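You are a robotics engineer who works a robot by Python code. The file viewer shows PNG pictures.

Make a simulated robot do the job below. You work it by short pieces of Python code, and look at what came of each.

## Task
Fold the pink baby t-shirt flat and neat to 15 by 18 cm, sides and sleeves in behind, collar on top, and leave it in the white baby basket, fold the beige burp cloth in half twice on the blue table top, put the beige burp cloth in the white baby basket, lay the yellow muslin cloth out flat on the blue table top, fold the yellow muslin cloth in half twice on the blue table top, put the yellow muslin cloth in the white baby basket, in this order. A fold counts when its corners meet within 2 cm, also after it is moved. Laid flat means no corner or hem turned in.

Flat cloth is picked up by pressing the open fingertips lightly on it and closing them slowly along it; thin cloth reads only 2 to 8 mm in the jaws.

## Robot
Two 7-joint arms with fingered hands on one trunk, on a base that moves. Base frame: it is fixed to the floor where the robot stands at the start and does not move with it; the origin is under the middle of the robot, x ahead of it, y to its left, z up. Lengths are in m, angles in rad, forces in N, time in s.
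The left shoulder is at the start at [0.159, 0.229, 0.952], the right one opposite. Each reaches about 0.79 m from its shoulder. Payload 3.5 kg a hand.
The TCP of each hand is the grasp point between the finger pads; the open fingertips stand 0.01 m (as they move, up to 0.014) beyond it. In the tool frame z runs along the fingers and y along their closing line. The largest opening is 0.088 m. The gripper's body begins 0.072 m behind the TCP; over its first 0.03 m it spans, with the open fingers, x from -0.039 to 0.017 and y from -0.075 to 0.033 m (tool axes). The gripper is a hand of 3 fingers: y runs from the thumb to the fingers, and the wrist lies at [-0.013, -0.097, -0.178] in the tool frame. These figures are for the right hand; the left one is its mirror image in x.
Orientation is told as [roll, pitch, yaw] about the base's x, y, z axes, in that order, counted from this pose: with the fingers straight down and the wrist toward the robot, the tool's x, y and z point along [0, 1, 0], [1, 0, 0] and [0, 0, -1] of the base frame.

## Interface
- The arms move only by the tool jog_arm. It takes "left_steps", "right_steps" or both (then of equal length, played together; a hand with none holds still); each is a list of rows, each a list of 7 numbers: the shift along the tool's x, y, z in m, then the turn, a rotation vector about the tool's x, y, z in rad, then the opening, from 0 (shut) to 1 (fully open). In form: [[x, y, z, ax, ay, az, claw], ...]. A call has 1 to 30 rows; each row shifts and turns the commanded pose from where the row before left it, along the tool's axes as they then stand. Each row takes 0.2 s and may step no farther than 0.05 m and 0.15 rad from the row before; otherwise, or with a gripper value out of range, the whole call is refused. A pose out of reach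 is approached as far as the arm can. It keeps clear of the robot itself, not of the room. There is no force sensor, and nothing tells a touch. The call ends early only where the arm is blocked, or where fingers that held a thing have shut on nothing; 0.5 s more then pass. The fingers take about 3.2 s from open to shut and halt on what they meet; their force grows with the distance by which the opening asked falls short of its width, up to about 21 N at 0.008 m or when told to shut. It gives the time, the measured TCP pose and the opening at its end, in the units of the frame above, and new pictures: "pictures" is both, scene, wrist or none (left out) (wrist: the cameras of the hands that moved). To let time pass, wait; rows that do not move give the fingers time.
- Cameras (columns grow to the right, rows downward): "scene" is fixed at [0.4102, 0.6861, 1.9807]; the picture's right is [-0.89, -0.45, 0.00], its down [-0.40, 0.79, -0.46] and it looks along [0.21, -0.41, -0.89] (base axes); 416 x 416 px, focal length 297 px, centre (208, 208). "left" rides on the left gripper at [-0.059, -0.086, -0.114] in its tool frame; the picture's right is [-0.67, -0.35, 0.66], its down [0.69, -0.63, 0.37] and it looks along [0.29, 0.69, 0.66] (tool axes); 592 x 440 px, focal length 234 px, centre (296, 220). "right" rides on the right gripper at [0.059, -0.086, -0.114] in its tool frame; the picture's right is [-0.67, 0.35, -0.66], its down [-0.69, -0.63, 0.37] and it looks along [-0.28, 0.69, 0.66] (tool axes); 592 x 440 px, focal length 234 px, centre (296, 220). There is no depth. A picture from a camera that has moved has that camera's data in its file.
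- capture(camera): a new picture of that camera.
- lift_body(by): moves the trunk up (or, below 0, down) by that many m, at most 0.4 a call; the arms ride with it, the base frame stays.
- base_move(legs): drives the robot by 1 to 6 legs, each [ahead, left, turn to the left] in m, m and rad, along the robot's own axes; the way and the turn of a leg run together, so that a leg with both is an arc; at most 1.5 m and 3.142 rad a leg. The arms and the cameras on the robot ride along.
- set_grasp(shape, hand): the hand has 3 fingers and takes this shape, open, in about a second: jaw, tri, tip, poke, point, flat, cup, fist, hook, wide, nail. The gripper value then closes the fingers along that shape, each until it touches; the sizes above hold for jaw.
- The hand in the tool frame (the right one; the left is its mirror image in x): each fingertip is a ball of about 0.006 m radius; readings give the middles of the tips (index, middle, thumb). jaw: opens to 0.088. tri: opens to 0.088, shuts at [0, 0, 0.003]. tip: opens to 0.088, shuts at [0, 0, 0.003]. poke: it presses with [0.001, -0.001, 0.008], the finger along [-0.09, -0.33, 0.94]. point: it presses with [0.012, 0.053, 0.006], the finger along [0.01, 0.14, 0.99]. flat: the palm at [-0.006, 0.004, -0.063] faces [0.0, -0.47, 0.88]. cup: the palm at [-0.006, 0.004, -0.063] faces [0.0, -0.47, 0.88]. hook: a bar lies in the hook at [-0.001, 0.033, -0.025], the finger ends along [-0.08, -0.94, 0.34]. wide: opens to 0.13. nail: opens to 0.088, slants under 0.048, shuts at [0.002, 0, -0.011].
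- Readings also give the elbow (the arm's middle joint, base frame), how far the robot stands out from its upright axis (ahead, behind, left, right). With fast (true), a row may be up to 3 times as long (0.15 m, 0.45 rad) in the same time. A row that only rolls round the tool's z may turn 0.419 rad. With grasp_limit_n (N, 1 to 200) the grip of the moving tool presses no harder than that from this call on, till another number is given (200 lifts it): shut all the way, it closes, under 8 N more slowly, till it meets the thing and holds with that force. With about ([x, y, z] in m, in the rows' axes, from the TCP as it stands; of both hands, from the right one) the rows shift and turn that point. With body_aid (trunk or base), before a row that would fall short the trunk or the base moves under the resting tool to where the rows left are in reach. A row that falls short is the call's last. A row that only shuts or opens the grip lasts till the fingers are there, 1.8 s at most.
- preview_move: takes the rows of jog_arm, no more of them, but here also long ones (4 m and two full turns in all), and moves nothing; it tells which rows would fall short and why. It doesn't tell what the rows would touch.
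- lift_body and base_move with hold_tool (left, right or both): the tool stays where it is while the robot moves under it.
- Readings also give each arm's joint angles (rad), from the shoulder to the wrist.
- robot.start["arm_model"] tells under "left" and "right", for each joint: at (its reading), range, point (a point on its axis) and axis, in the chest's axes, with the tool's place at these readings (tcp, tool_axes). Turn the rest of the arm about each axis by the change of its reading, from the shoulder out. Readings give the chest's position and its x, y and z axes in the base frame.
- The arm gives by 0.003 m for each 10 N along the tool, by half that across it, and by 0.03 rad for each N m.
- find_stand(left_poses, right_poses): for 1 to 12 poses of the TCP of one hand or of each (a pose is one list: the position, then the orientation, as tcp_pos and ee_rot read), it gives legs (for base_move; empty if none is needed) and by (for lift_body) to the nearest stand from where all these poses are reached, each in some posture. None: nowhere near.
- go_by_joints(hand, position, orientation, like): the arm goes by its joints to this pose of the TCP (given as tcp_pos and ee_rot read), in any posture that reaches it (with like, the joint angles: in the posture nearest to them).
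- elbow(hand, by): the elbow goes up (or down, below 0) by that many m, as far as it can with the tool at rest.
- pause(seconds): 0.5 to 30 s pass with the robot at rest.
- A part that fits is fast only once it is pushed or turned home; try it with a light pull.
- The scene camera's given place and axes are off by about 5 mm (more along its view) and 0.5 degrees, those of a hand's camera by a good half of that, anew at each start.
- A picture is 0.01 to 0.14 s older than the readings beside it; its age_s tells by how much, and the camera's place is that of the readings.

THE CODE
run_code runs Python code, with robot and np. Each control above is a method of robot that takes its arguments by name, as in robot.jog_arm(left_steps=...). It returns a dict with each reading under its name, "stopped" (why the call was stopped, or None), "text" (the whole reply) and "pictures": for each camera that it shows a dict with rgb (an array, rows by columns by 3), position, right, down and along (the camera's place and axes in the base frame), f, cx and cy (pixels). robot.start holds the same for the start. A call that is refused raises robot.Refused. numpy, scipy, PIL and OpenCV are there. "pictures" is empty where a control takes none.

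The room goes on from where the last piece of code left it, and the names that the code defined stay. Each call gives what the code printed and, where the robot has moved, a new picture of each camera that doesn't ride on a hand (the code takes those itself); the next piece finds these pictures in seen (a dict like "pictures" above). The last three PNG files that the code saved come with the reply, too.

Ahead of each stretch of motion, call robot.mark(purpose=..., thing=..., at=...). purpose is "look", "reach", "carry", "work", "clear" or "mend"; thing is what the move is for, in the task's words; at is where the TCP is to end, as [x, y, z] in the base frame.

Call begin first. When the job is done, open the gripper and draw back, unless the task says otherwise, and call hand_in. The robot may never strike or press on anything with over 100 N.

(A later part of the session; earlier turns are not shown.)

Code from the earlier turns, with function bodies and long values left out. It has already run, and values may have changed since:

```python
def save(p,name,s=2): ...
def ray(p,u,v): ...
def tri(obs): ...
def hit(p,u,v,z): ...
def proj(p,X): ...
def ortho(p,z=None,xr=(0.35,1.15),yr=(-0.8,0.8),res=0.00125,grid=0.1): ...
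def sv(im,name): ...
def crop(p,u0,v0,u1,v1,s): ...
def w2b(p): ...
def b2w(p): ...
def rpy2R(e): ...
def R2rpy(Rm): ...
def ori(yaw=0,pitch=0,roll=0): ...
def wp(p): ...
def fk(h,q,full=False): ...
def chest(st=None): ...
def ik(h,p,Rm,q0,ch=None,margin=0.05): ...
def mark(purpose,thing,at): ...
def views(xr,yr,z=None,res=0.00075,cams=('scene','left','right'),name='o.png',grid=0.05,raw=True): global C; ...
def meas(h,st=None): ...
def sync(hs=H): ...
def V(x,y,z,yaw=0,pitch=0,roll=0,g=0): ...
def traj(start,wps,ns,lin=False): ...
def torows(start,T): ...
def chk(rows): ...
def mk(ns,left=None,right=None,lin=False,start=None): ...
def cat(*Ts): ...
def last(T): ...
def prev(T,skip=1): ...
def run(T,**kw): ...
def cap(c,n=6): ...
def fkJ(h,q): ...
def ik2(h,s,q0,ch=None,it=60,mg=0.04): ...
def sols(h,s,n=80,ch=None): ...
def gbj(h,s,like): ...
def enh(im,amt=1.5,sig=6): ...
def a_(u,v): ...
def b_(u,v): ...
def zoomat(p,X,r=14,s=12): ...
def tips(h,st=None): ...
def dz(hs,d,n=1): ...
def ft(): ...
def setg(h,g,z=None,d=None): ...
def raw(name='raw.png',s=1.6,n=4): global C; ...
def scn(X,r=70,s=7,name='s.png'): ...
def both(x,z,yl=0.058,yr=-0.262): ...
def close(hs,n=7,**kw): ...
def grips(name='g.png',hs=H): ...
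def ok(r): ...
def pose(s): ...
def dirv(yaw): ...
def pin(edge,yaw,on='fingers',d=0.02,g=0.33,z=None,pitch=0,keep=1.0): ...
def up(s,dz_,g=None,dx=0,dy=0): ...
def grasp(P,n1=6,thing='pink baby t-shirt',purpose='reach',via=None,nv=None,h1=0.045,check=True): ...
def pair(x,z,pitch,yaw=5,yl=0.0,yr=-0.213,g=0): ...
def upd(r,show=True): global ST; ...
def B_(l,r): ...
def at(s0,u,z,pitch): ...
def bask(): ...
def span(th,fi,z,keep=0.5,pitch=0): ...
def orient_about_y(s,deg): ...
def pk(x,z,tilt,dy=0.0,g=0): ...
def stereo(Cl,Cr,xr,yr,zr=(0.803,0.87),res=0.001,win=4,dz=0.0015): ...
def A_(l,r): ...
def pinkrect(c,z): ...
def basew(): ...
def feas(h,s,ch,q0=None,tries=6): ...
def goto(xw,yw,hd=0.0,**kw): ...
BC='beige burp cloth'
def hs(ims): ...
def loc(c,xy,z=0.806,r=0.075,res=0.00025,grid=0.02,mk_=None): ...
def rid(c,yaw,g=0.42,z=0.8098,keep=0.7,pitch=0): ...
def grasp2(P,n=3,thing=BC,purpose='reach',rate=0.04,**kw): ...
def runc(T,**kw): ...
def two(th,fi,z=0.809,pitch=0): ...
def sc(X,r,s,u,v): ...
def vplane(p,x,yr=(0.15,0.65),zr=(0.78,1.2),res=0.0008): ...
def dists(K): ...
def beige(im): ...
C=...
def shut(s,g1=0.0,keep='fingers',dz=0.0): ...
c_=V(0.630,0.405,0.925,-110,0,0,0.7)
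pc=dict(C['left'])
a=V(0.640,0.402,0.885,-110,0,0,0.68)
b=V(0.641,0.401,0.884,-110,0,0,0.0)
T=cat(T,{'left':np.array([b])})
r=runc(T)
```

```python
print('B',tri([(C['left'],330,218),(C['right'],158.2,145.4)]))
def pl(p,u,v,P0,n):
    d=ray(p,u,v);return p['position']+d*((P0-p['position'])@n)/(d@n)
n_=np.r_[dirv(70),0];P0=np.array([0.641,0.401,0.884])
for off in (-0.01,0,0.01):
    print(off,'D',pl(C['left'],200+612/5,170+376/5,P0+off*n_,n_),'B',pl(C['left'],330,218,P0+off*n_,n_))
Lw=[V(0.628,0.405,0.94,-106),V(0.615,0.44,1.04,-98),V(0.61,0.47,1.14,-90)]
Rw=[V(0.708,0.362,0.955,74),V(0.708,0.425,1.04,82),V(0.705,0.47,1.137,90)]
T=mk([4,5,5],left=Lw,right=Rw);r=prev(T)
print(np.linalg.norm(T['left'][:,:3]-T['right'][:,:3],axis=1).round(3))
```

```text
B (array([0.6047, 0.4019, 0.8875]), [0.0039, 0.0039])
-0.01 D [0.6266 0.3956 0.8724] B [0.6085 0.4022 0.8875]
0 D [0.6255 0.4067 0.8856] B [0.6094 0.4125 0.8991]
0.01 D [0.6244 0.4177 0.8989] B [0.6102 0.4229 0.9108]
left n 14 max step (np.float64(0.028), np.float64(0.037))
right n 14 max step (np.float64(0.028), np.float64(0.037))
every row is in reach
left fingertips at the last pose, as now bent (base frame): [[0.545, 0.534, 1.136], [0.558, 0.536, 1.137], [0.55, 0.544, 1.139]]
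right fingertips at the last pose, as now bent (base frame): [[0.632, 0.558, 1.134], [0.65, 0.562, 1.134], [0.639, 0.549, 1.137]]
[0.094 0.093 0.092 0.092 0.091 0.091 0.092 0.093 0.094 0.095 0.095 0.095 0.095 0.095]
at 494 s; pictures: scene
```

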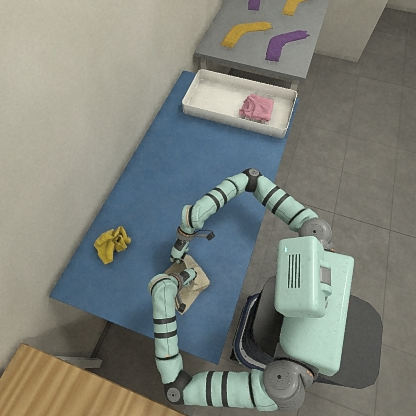

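```python
mark('mend',BC,Lw[-1][:3])
T=mk([5,6,7],left=Lw,right=Rw);r=runc(T);ft();raw(n=6)
scn((0.65,0.47,0.95),r=70,s=7)
```

```text
t=497.7 stopped: None
  left [0.6112 0.4711 1.139 ] [ -0.3   0.  -90. ] w 0.0042 elb [0.515 0.77  1.145] q [1.888, 1.072, -0.703, 1.679, 2.766, -1.927, 0.342]
  right [0.7058 0.4699 1.1382] [-0.  -0.2 89.8] w 0.004 elb [0.548 0.184 1.175] q [2.166, 0.426, -0.89, 0.855, 2.506, -1.868, 0.084]
   err left [ 1.2  1.1 -1.   0.   0.  -0.3]
   err right [ 0.8 -0.1  1.2 -0.2 -0.2 -0. ]
   left [-0.0053  0.005   0.0031  0.0092  0.0058  0.0017  0.0017 -0.0044  0.0002] tipz [1.1359 1.1373 1.1388]
   right [ 0.0103  0.0064  0.003  -0.0086  0.0081  0.0028  0.0038 -0.003   0.    ] tipz [1.1352 1.1354 1.1382]
at 500 s; pictures: scene, raw.png, s.png
```

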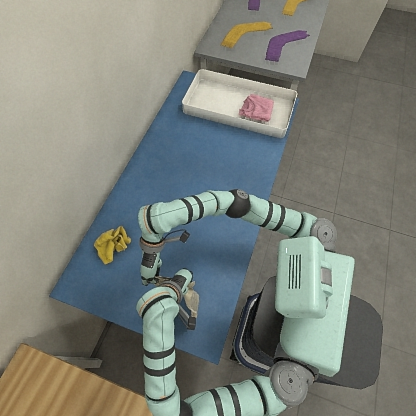

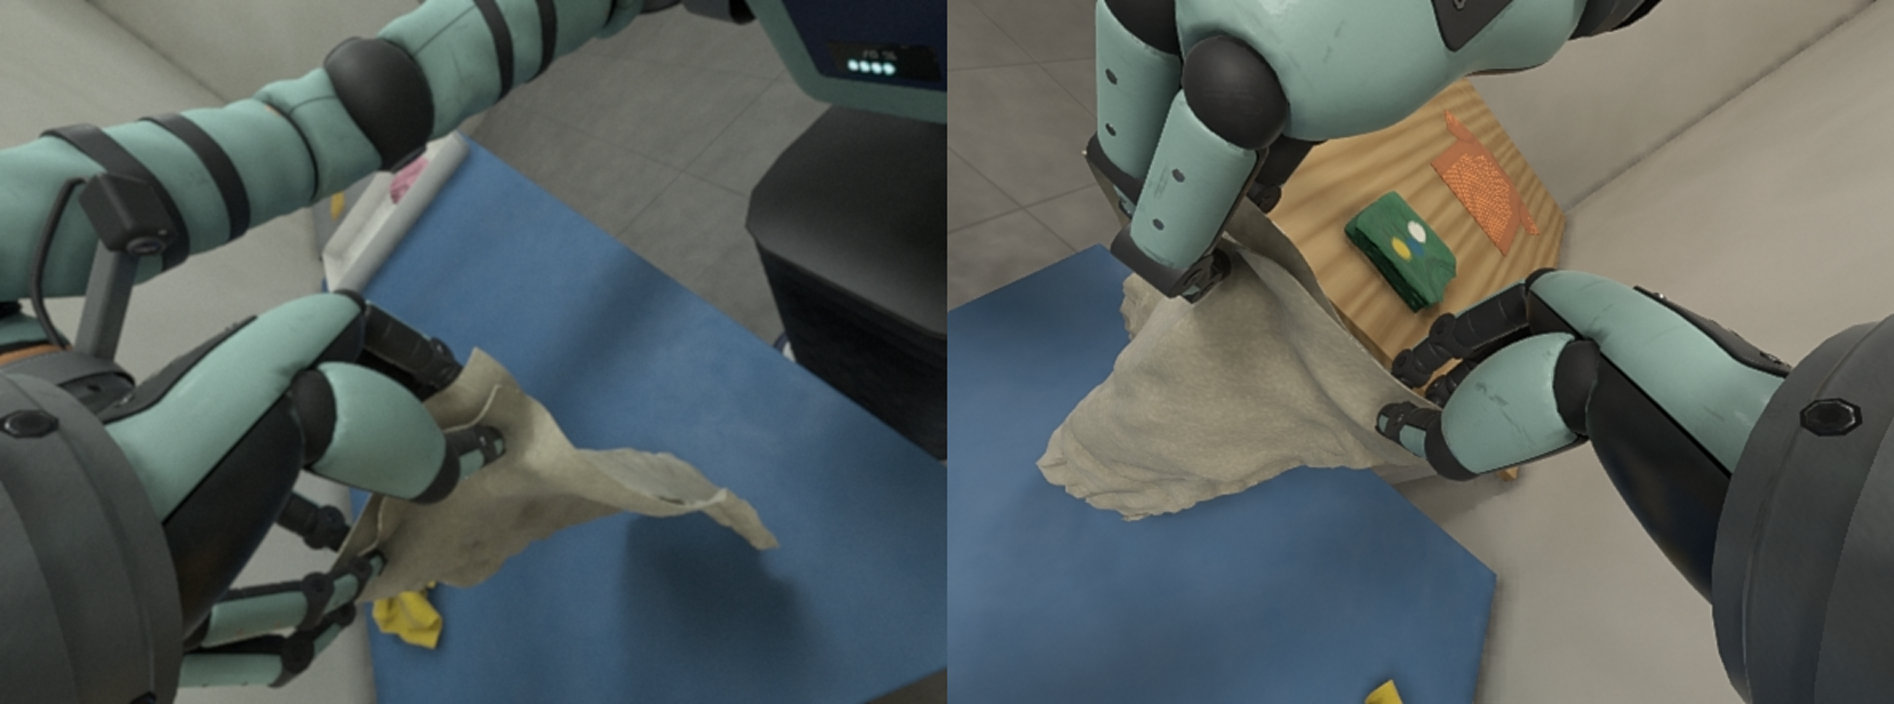

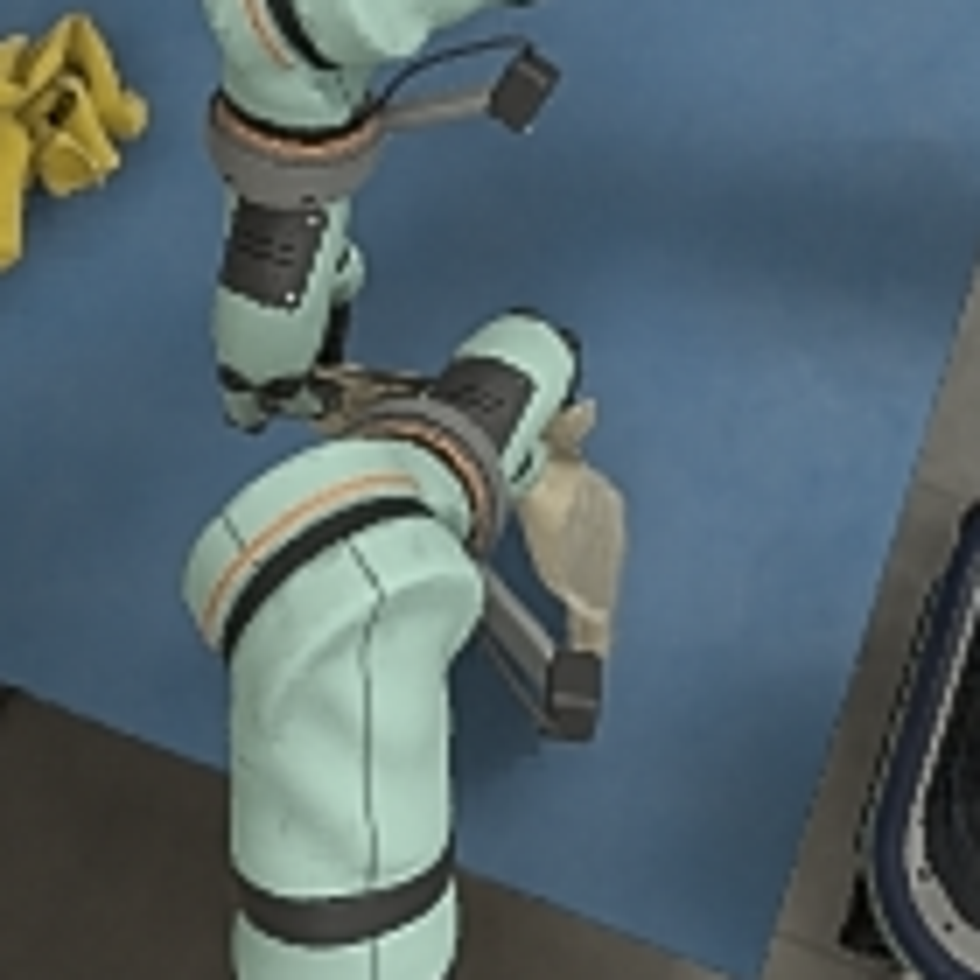

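```python
raw(n=8)
sv(np.hstack([enh(crop(C['left'],330,230,510,410,5)),enh(crop(C['right'],40,160,220,340,5))]),'c.png')
for z in (0.81,0.83,0.85,0.88):
    print(z,'near L',hit(C['left'],775/1.6,546/1.6,z),'far R',hit(C['right'],(1038-947)/1.6,465/1.6,z),'near R',hit(C['right'],(1128-947)/1.6,285/1.6,z))
print(C['left']['position'],C['right']['position'])
```

```text
0.81 near L [0.5831 0.5283 0.81  ] far R [0.5882 0.431  0.81  ] near R [0.5033 0.5996 0.81  ]
0.83 near L [0.5818 0.5295 0.83  ] far R [0.5908 0.4289 0.83  ] near R [0.5098 0.5899 0.83  ]
0.85 near L [0.5804 0.5308 0.85  ] far R [0.5935 0.4268 0.85  ] near R [0.5163 0.5802 0.85  ]
0.88 near L [0.5784 0.5326 0.88  ] far R [0.5975 0.4237 0.88  ] near R [0.5261 0.5656 0.88  ]
[0.5533 0.5557 1.2532] [0.647  0.3845 1.2522]
at 500 s; pictures: raw.png, c.png
```

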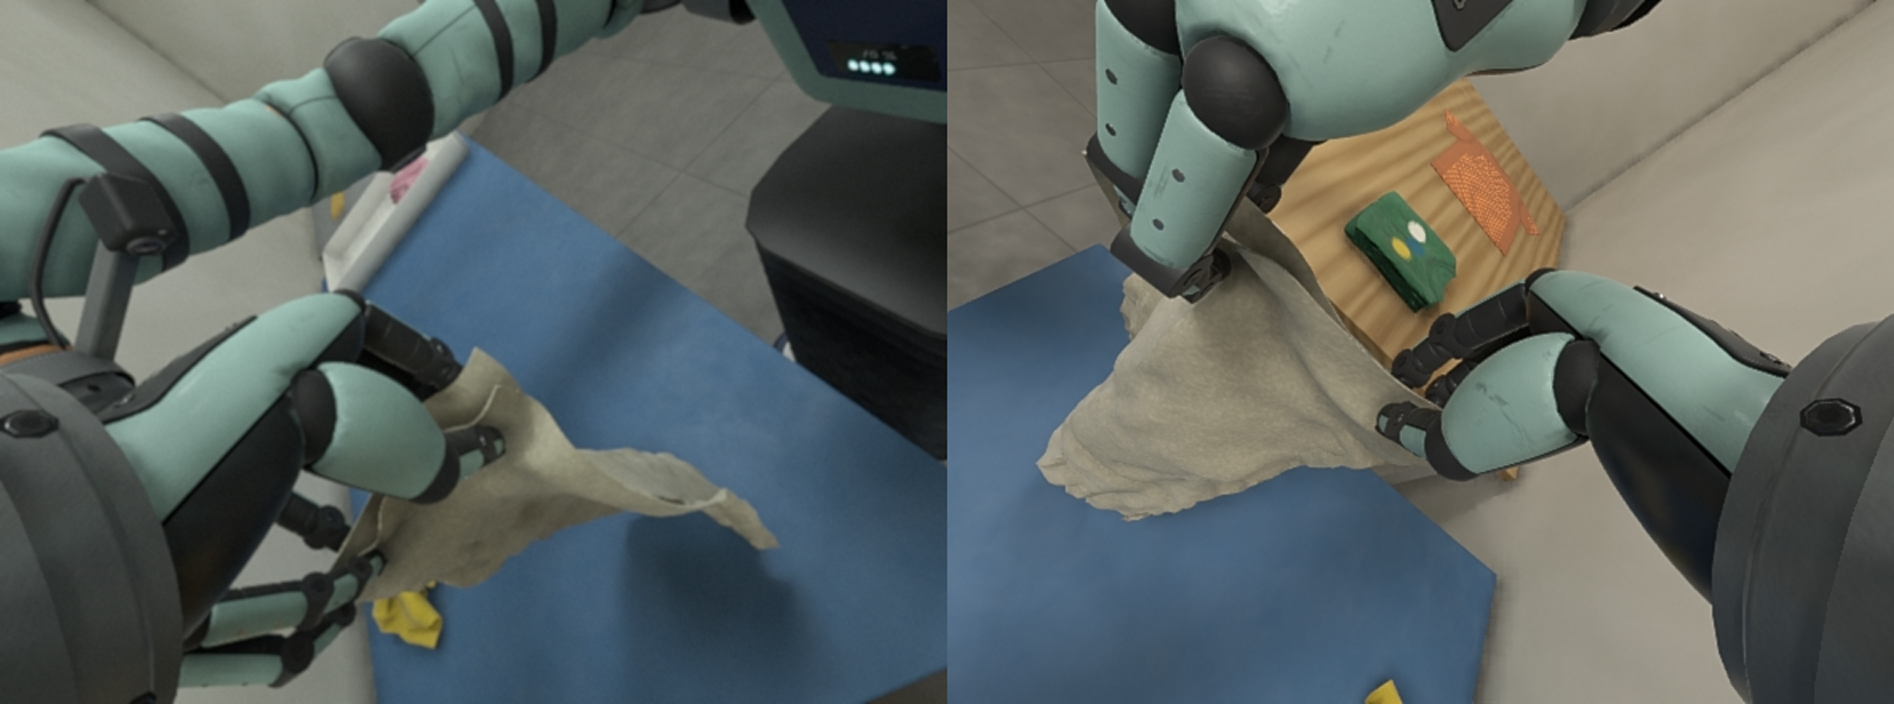

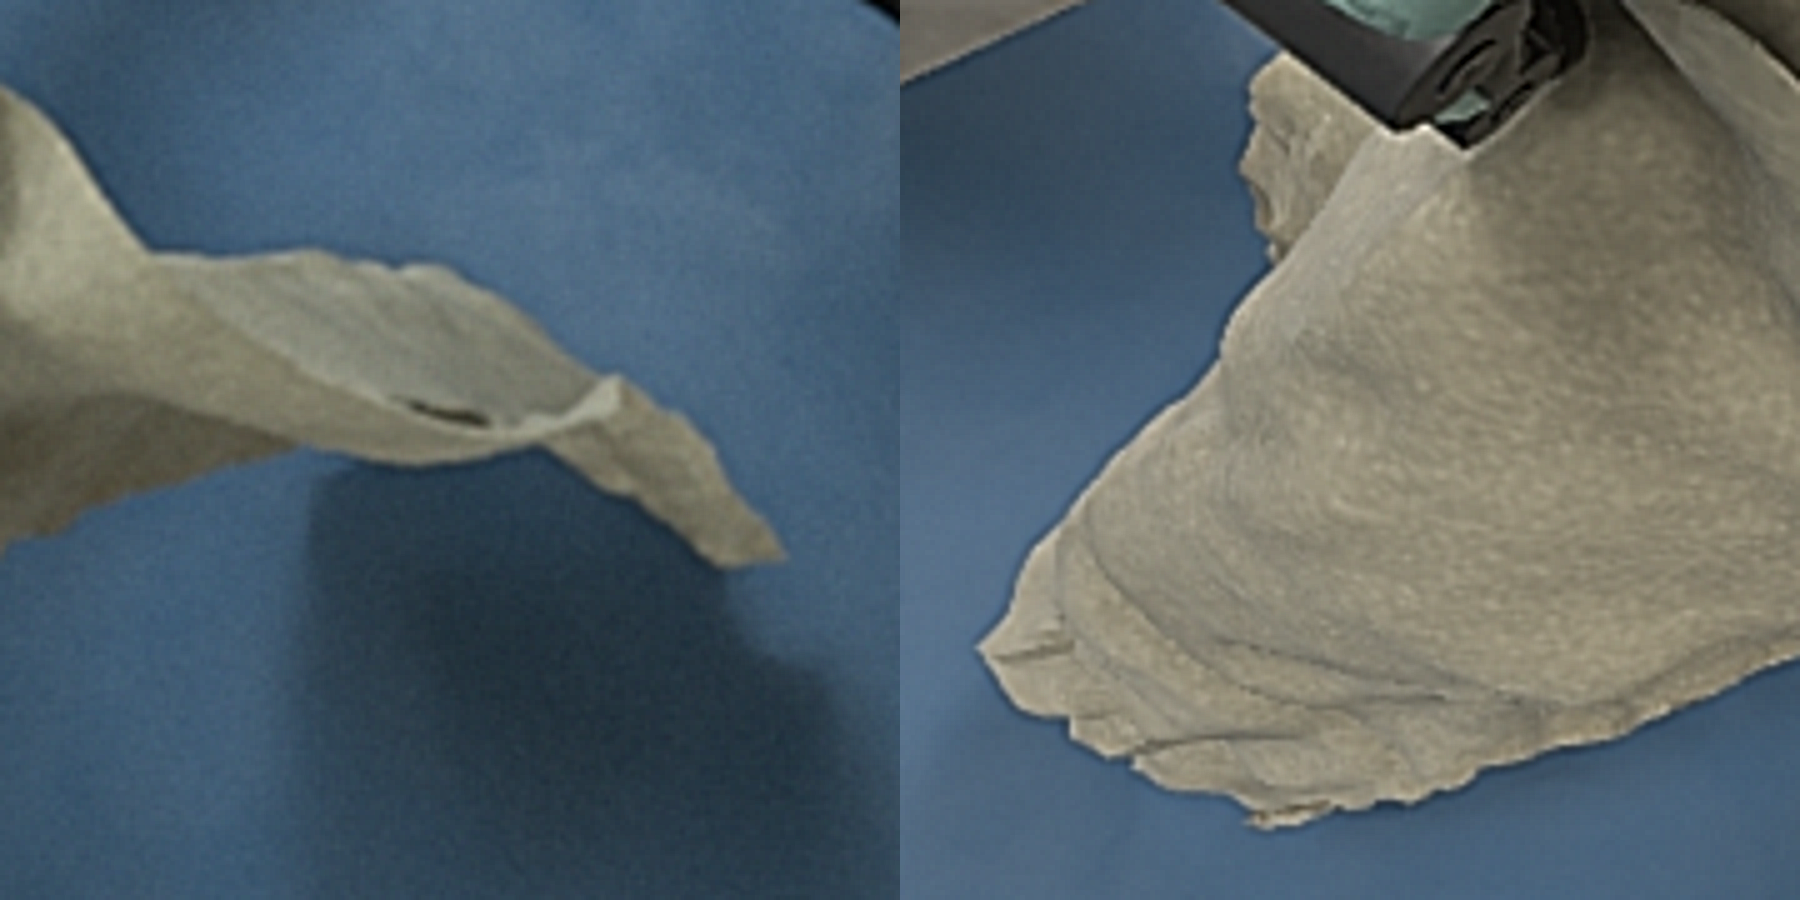

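```python
R_=C['right'];L_=C['left']
for nm,(u,v) in {'farbot':(1255,825),'b1':(1135,762),'b2':(1075,730),'b3':(978,650),'s1':(1080,500),'s2':(1225,340),'n1':(1240,165),'n2':(1285,55)}.items():
    print(nm,[hit(R_,40+(u-900)/5,160+v/5,z)[:2].round(3).tolist() for z in (0.82,0.9,0.98,1.05)])
for nm,(u,v) in {'tip':(787,558),'tip2':(720,568),'k':(620,377),'e1':(440,268),'e2':(310,250),'e3':(150,252),'f1':(300,450),'f2':(0,550),'m':(420,462)}.items():
    print(nm,[hit(L_,330+u/5,230+v/5,z)[:2].round(3).tolist() for z in (0.82,0.9,0.98,1.05)])
for nm,(u,v) in {'s_a':(622,495),'s_b':(610,640),'s_c':(570,610),'s_d':(525,530)}.items():
    o=sc((0.65,0.47,0.95),70,7,u,v);print(nm,[hit(*o,z)[:2].round(3).tolist() for z in (0.82,0.9,0.98,1.05)])
```

```text
farbot [[0.668, 0.429], [0.664, 0.421], [0.66, 0.413], [0.657, 0.405]]
b1 [[0.634, 0.427], [0.636, 0.419], [0.639, 0.411], [0.641, 0.404]]
b2 [[0.618, 0.426], [0.623, 0.419], [0.629, 0.411], [0.633, 0.404]]
b3 [[0.588, 0.43], [0.599, 0.421], [0.61, 0.413], [0.619, 0.406]]
s1 [[0.574, 0.469], [0.587, 0.454], [0.601, 0.438], [0.613, 0.424]]
s2 [[0.562, 0.525], [0.578, 0.499], [0.594, 0.473], [0.607, 0.45]]
n1 [[0.522, 0.57], [0.545, 0.535], [0.568, 0.501], [0.589, 0.471]]
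n2 [[0.5, 0.609], [0.527, 0.567], [0.554, 0.526], [0.578, 0.49]]
tip [[0.58, 0.531], [0.575, 0.535], [0.57, 0.54], [0.566, 0.544]]
tip2 [[0.595, 0.526], [0.587, 0.531], [0.579, 0.537], [0.573, 0.542]]
k [[0.58, 0.476], [0.575, 0.491], [0.57, 0.506], [0.566, 0.518]]
e1 [[0.599, 0.422], [0.59, 0.447], [0.582, 0.472], [0.575, 0.493]]
e2 [[0.63, 0.392], [0.616, 0.422], [0.601, 0.452], [0.589, 0.479]]
e3 [[0.68, 0.355], [0.657, 0.392], [0.633, 0.429], [0.613, 0.461]]
f1 [[0.675, 0.442], [0.652, 0.463], [0.63, 0.484], [0.61, 0.503]]
f2 [[0.798, 0.41], [0.753, 0.437], [0.708, 0.464], [0.668, 0.487]]
m [[0.644, 0.465], [0.627, 0.482], [0.61, 0.499], [0.596, 0.513]]
s_a [[0.602, 0.426], [0.595, 0.44], [0.587, 0.454], [0.58, 0.467]]
s_b [[0.582, 0.498], [0.576, 0.508], [0.569, 0.517], [0.564, 0.525]]
s_c [[0.607, 0.492], [0.599, 0.501], [0.591, 0.511], [0.584, 0.519]]
s_d [[0.645, 0.461], [0.635, 0.473], [0.624, 0.485], [0.615, 0.495]]
at 500 s; pictures: none, as the robot has not moved
```

```python
Lw=[V(0.640,0.48,1.134,-80)];Rw=[V(0.739,0.485,1.147,92)]
T=mk([5],left=Lw,right=Rw);r=prev(T)
if ok(r):
    mark('mend',BC,Lw[-1][:3]);r=runc(T);ft();raw(n=6)
    sv(np.hstack([enh(crop(C['left'],330,230,510,410,5)),enh(crop(C['right'],40,160,220,340,5))]),'c.png')
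    scn((0.67,0.47,0.95),r=70,s=7)
```

```text
left n 5 max step (np.float64(0.01), np.float64(0.052))
right n 5 max step (np.float64(0.011), np.float64(0.01))
right hand would fall short: row 4, 5 (row 4: the arm is stretched; short by 0.007 m and 0.0 rad; no clear posture reaches the last pose from here; it does with the base 0.1 m ahead and 0.0 to the left; it does with the tool turned by [0.419, -0.314, 0.0] rad about the base axes; with body_aid the robot looks for a place from which the rows are in reach)
left fingertips at the last pose, as now bent (base frame): [[0.574, 0.547, 1.13], [0.587, 0.551, 1.131], [0.576, 0.558, 1.133]]
right fingertips at the last pose, as now bent (base frame): [[0.664, 0.577, 1.144], [0.682, 0.581, 1.144], [0.671, 0.568, 1.147]]
at 500 s; pictures: scene
```

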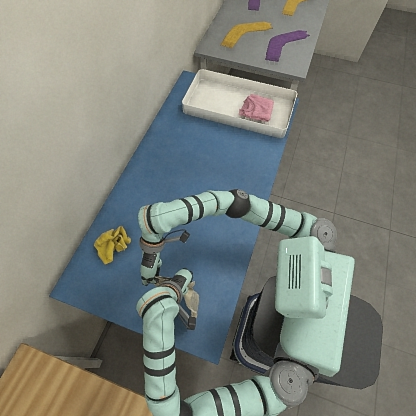

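```python
Lw=[V(0.640,0.435,1.134,-80)];Rw=[V(0.739,0.44,1.147,92)]
T=mk([6],left=Lw,right=Rw);r=prev(T)
if ok(r):
    mark('mend',BC,Lw[-1][:3]);r=runc(T);ft();raw(n=6)
    sv(np.hstack([enh(crop(C['left'],330,230,510,410,5)),enh(crop(C['right'],40,160,220,340,5))]),'c.png')
    scn((0.67,0.44,0.95),r=70,s=7)
```

```text
left n 6 max step (np.float64(0.011), np.float64(0.042))
right n 6 max step (np.float64(0.011), np.float64(0.008))
every row is in reach
left fingertips at the last pose, as now bent (base frame): [[0.579, 0.503, 1.13], [0.592, 0.507, 1.131], [0.582, 0.514, 1.133]]
right fingertips at the last pose, as now bent (base frame): [[0.669, 0.532, 1.144], [0.688, 0.536, 1.144], [0.677, 0.524, 1.147]]
t=501.4 stopped: None
  left [0.641  0.4351 1.1329] [ -0.2   0.1 -79.9] w 0.004 elb [0.529 0.744 1.149] q [1.929, 0.981, -0.77, 1.623, 2.567, -1.836, 0.45]
  right [0.7403 0.4402 1.1473] [ 0.1  0.2 91.7] w 0.004 elb [0.538 0.215 1.184] q [2.213, 0.325, -0.731, 0.492, 2.484, -2.1, -0.047]
   err left [ 1.   0.1 -1.1  0.1  0.1 -0.2]
   err right [ 1.3  0.2  0.3 -0.3  0.2  0.1]
   left [-0.0053  0.005   0.0031  0.0092  0.0058  0.0017  0.0019 -0.0032 -0.0004] tipz [1.1298 1.1312 1.1333]
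   right [ 0.0103  0.0064  0.003  -0.0086  0.0081  0.0028  0.0038 -0.003   0.    ] tipz [1.1443 1.1445 1.1473]
at 502 s; pictures: scene, raw.png, c.png, s.png
```

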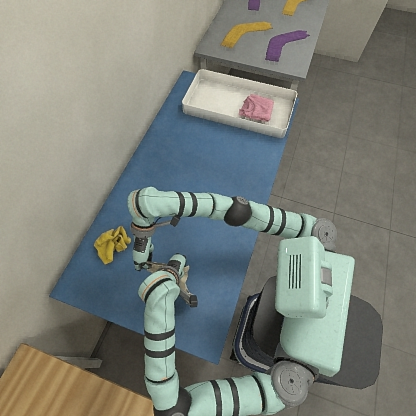

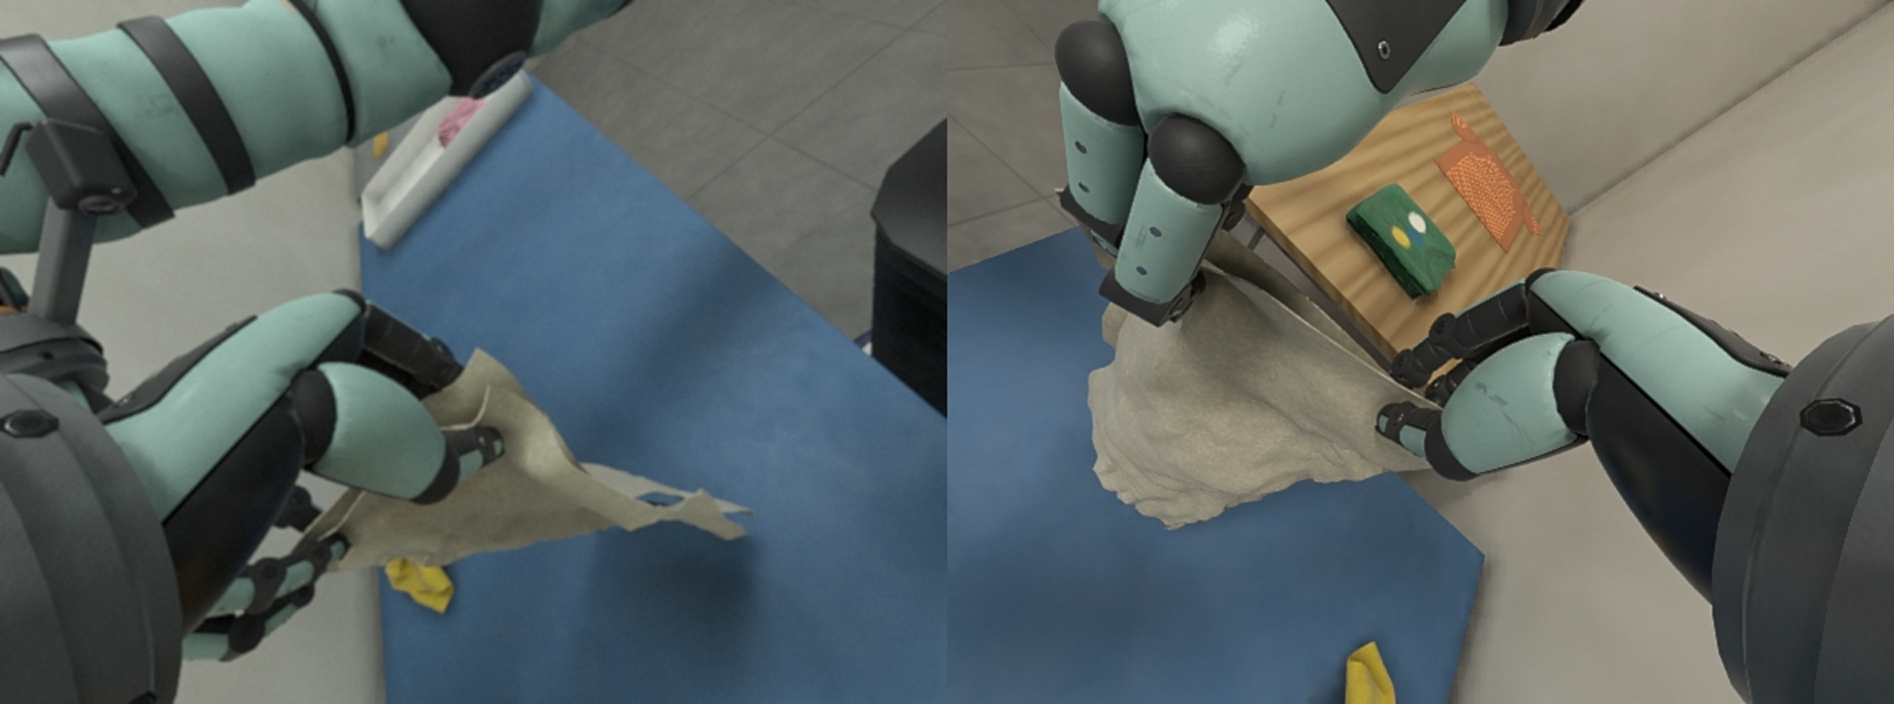

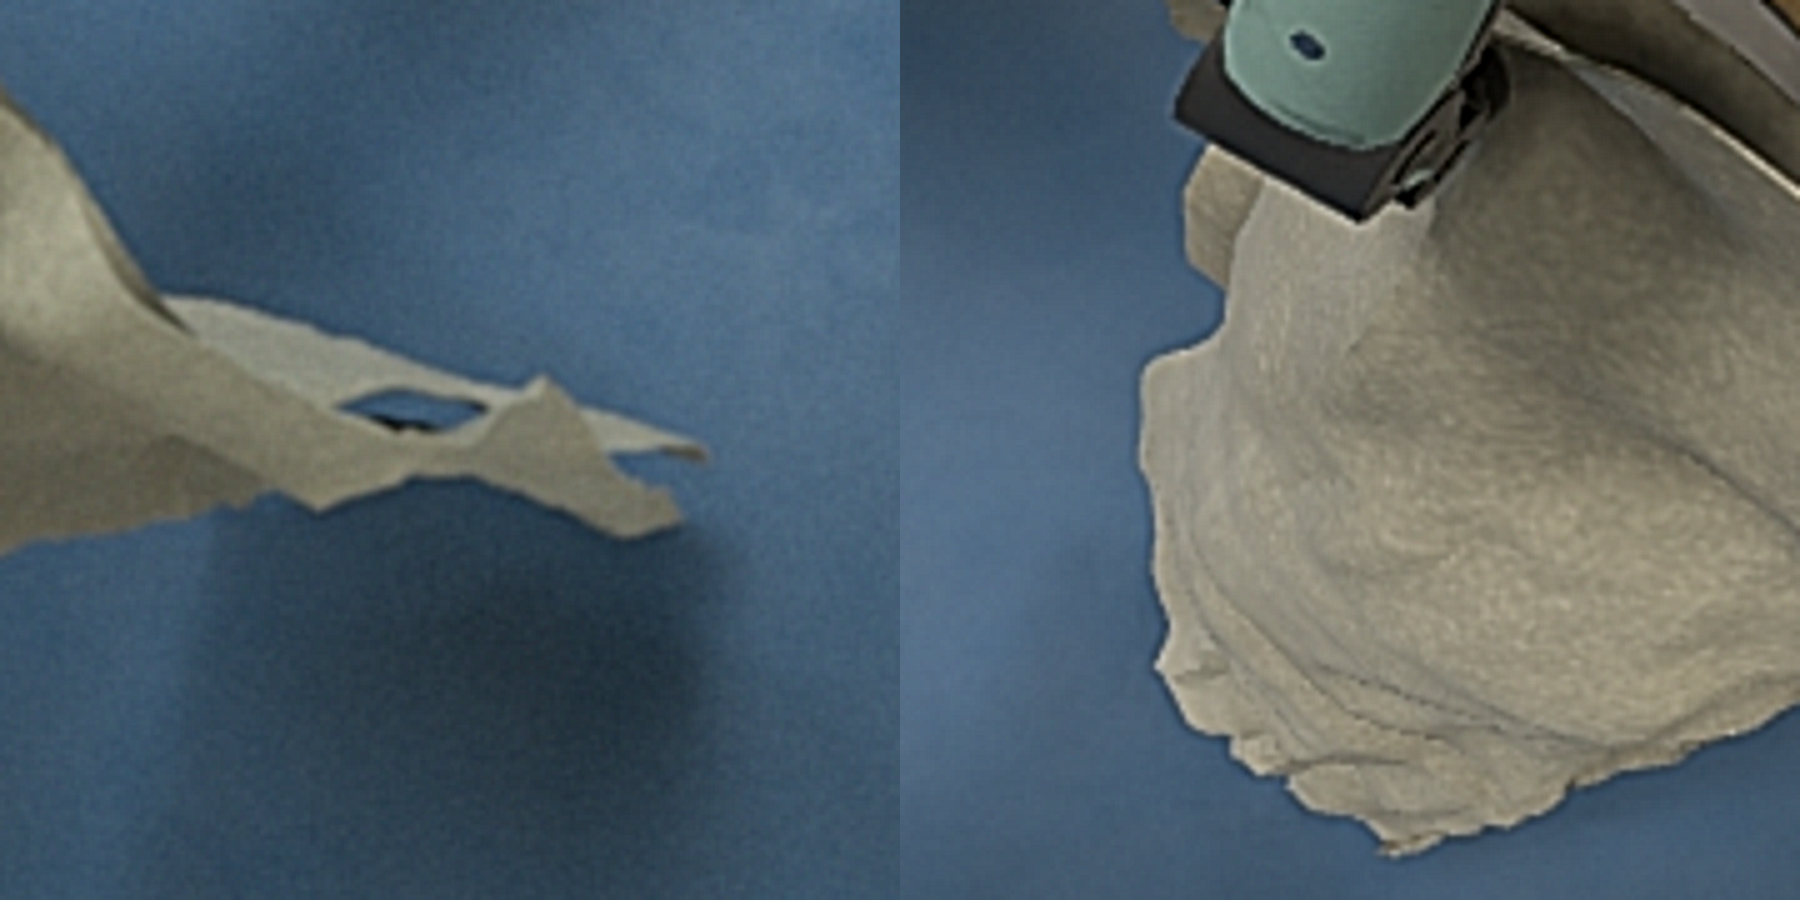

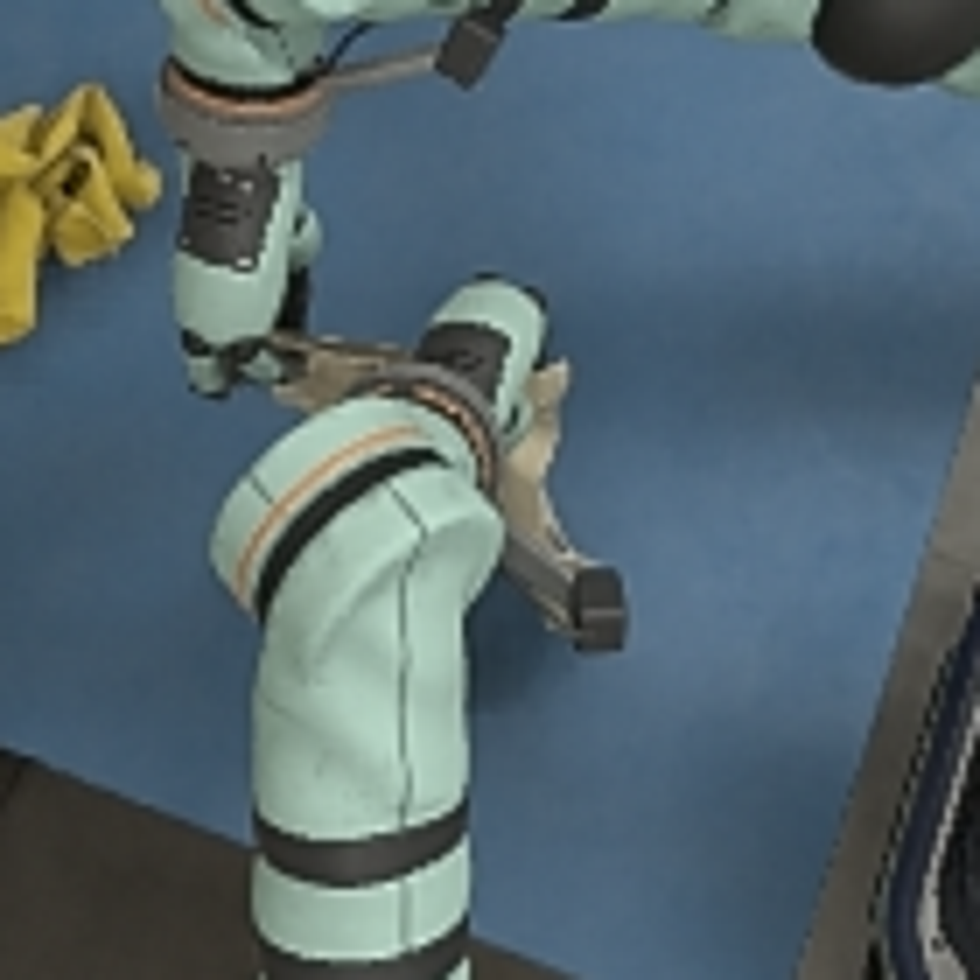

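```python
R_=C['right'];L_=C['left']
for nm,(u,v) in {'farbot':(1385,853),'b1':(1290,785),'b2':(1230,745),'b3':(1157,665),'s1':(1142,460),'s2':(1148,362),'n1':(1185,230)}.items():
    print(nm,[hit(R_,40+(u-900)/5,160+v/5,z)[:2].round(3).tolist() for z in (0.82,0.9,0.98,1.05)])
for nm,(u,v) in {'A':(708,460),'C':(682,522),'c2':(620,540),'k':(545,377),'e1':(350,340),'e3':(170,297),'f1':(318,513),'f2':(0,550)}.items():
    print(nm,[hit(L_,330+u/5,230+v/5,z)[:2].round(3).tolist() for z in (0.82,0.9,0.98,1.05)])
print(L_['position'])
```

```text
farbot [[0.736, 0.409], [0.727, 0.399], [0.717, 0.389], [0.709, 0.38]]
b1 [[0.703, 0.409], [0.699, 0.399], [0.696, 0.389], [0.694, 0.38]]
b2 [[0.683, 0.409], [0.683, 0.399], [0.684, 0.389], [0.684, 0.38]]
b3 [[0.654, 0.414], [0.659, 0.403], [0.665, 0.392], [0.67, 0.383]]
s1 [[0.607, 0.452], [0.621, 0.434], [0.635, 0.416], [0.648, 0.401]]
s2 [[0.586, 0.473], [0.604, 0.451], [0.622, 0.43], [0.637, 0.411]]
n1 [[0.559, 0.509], [0.582, 0.481], [0.604, 0.453], [0.624, 0.428]]
A [[0.602, 0.463], [0.596, 0.471], [0.59, 0.48], [0.585, 0.487]]
C [[0.617, 0.474], [0.608, 0.48], [0.599, 0.487], [0.591, 0.493]]
c2 [[0.634, 0.473], [0.622, 0.48], [0.61, 0.486], [0.599, 0.492]]
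k [[0.628, 0.428], [0.617, 0.443], [0.606, 0.458], [0.596, 0.471]]
e1 [[0.675, 0.395], [0.655, 0.416], [0.635, 0.437], [0.618, 0.456]]
e3 [[0.728, 0.354], [0.698, 0.383], [0.669, 0.412], [0.643, 0.437]]
f1 [[0.711, 0.438], [0.685, 0.451], [0.658, 0.465], [0.635, 0.476]]
f2 [[0.833, 0.409], [0.784, 0.427], [0.734, 0.446], [0.691, 0.463]]
[0.5693 0.5089 1.2477]
at 502 s; pictures: none, as the robot has not moved
```

```python
Lw=[V(0.630,0.40,1.116,-80),V(0.607,0.315,1.075,-84)];Rw=[V(0.729,0.403,1.129,92),V(0.706,0.315,1.086,90)]
T=mk([3,6],left=Lw,right=Rw);r=prev(T)
if ok(r):
    mark('work',BC,Lw[-1][:3]);r=runc(T);raw(n=6)
    sv(np.hstack([enh(loc('left',(0.66,0.40),r=0.12,res=0.0003)),loc('scene',(0.66,0.40),r=0.12,res=0.0003)]),'o.png')
```

```text
left n 9 max step (np.float64(0.021), np.float64(0.017))
right n 9 max step (np.float64(0.022), np.float64(0.008))
every row is in reach
left fingertips at the last pose, as now bent (base frame): [[0.561, 0.38, 1.071], [0.574, 0.383, 1.072], [0.565, 0.39, 1.074]]
right fingertips at the last pose, as now bent (base frame): [[0.652, 0.405, 1.083], [0.671, 0.408, 1.083], [0.659, 0.396, 1.086]]
t=504.5 stopped: None
  left [0.6073 0.314  1.0743] [ -0.3   0.1 -83.7] w 0.004 elb [0.564 0.665 1.124] q [1.927, 0.693, -0.841, 1.691, 2.286, -1.651, 0.553]
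  right [0.7062 0.3132 1.0871] [ 0.2 -0.1 90.2] w 0.004 elb [0.554 0.046 1.102] q [1.806, 0.796, -0.668, 1.337, 2.557, -2.021, 0.169]
   err left [ 0.3 -1.  -0.7  0.3  0.1 -0.3]
   err right [ 0.2 -1.8  1.1  0.2 -0.1  0.2]
at 505 s; pictures: scene, raw.png, o.png
```

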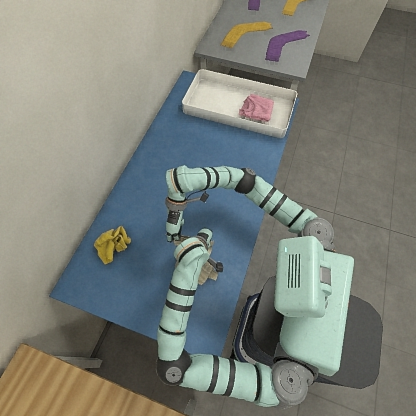

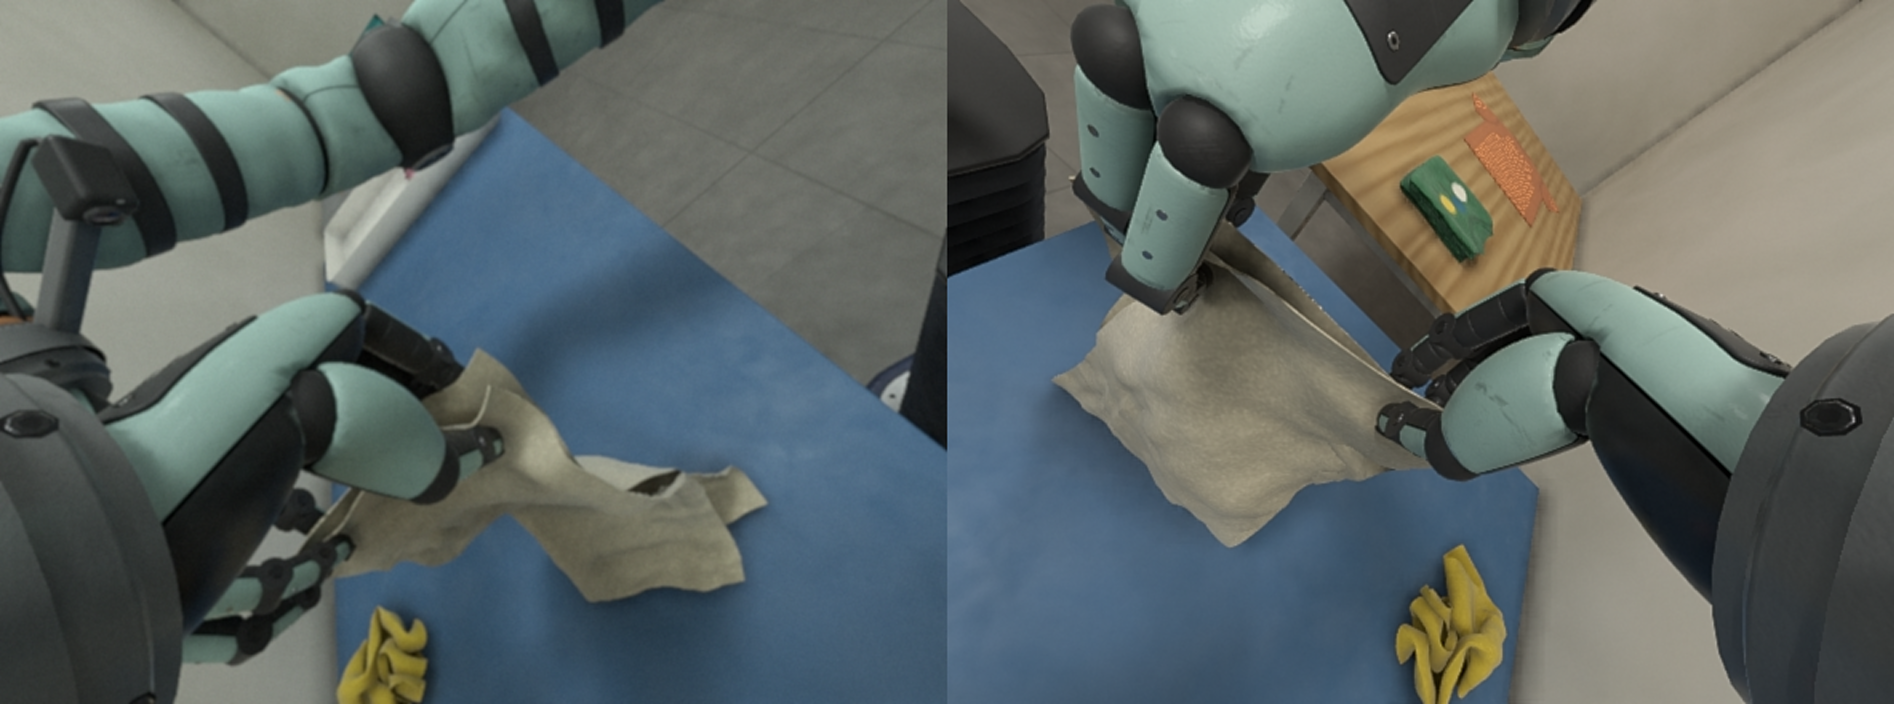

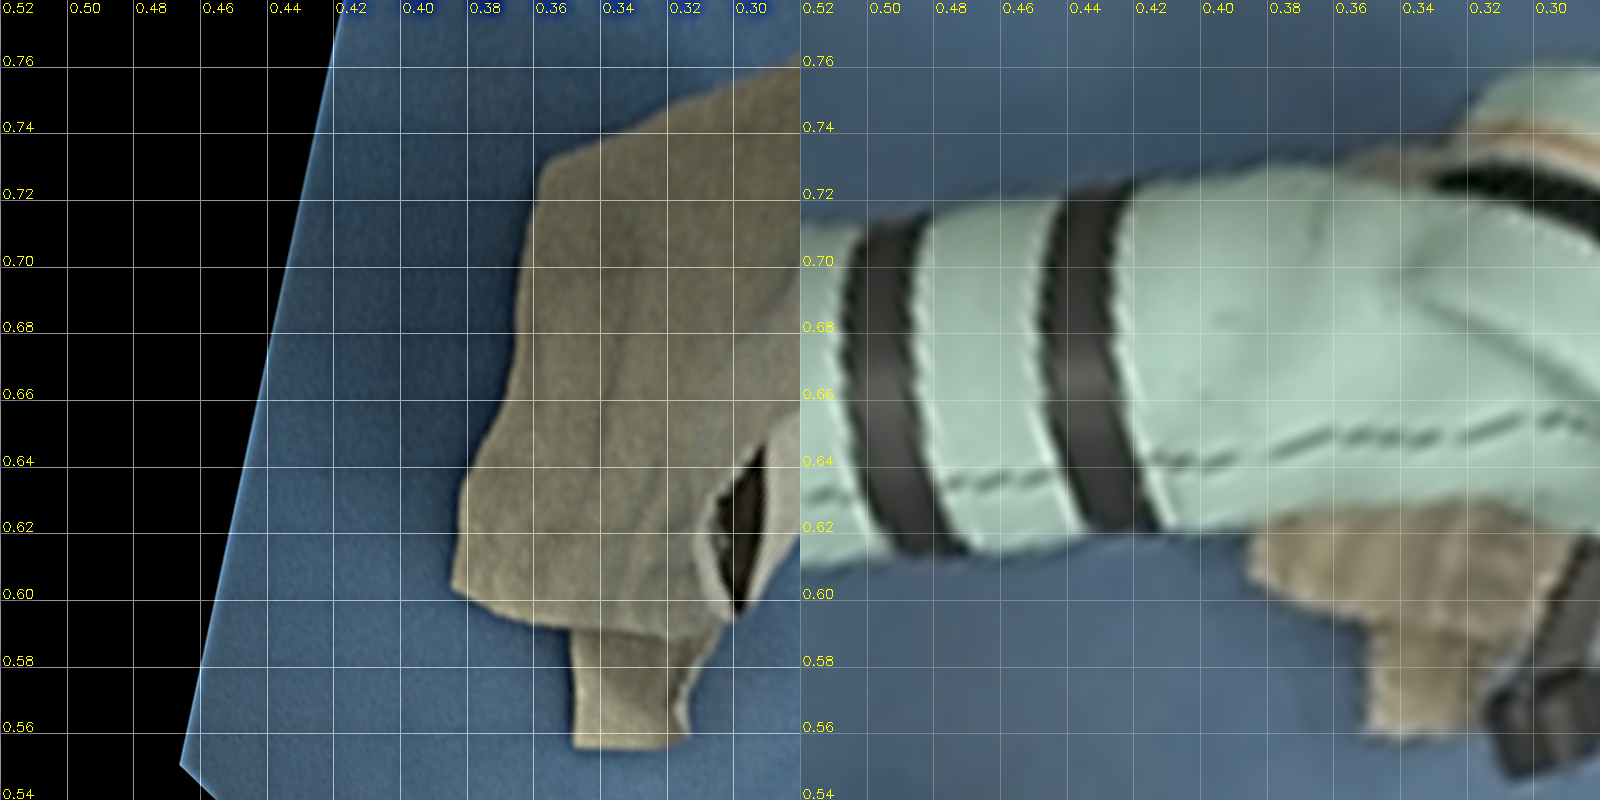

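```python
Lw=[V(0.640,0.285,1.068,-84),V(0.680,0.255,1.058,-86)];Rw=[V(0.739,0.285,1.079,90),V(0.779,0.255,1.069,90)]
T=mk([3,3],left=Lw,right=Rw);r=prev(T)
if ok(r):
    mark('work',BC,Lw[-1][:3]);r=runc(T);raw(n=6)
    sv(np.hstack([enh(loc('left',(0.70,0.30),r=0.13,res=0.0003)),loc('scene',(0.70,0.30),r=0.13,res=0.0003)]),'o.png')
```

```text
left n 6 max step (np.float64(0.021), np.float64(0.017))
right n 6 max step (np.float64(0.021), np.float64(0.0))
every row is in reach
left fingertips at the last pose, as now bent (base frame): [[0.64, 0.329, 1.054], [0.654, 0.332, 1.055], [0.645, 0.339, 1.057]]
right fingertips at the last pose, as now bent (base frame): [[0.732, 0.354, 1.066], [0.751, 0.358, 1.066], [0.739, 0.345, 1.069]]
t=506.7 stopped: None
  left [0.6807 0.2535 1.0564] [ -0.2   0.4 -85.8] w 0.004 elb [0.57  0.584 1.114] q [1.965, 0.429, -0.864, 1.216, 2.222, -1.679, 0.274]
  right [0.7799 0.2526 1.0688] [ 0.   0.  89.8] w 0.004 elb [0.558 0.061 1.105] q [1.833, 0.75, -0.665, 0.93, 2.569, -2.178, -0.086]
   err left [ 0.7 -1.5 -1.6  0.2  0.4 -0.2]
   err right [ 0.9 -2.4 -0.2 -0.2  0.   0. ]
at 507 s; pictures: scene, raw.png, o.png
```

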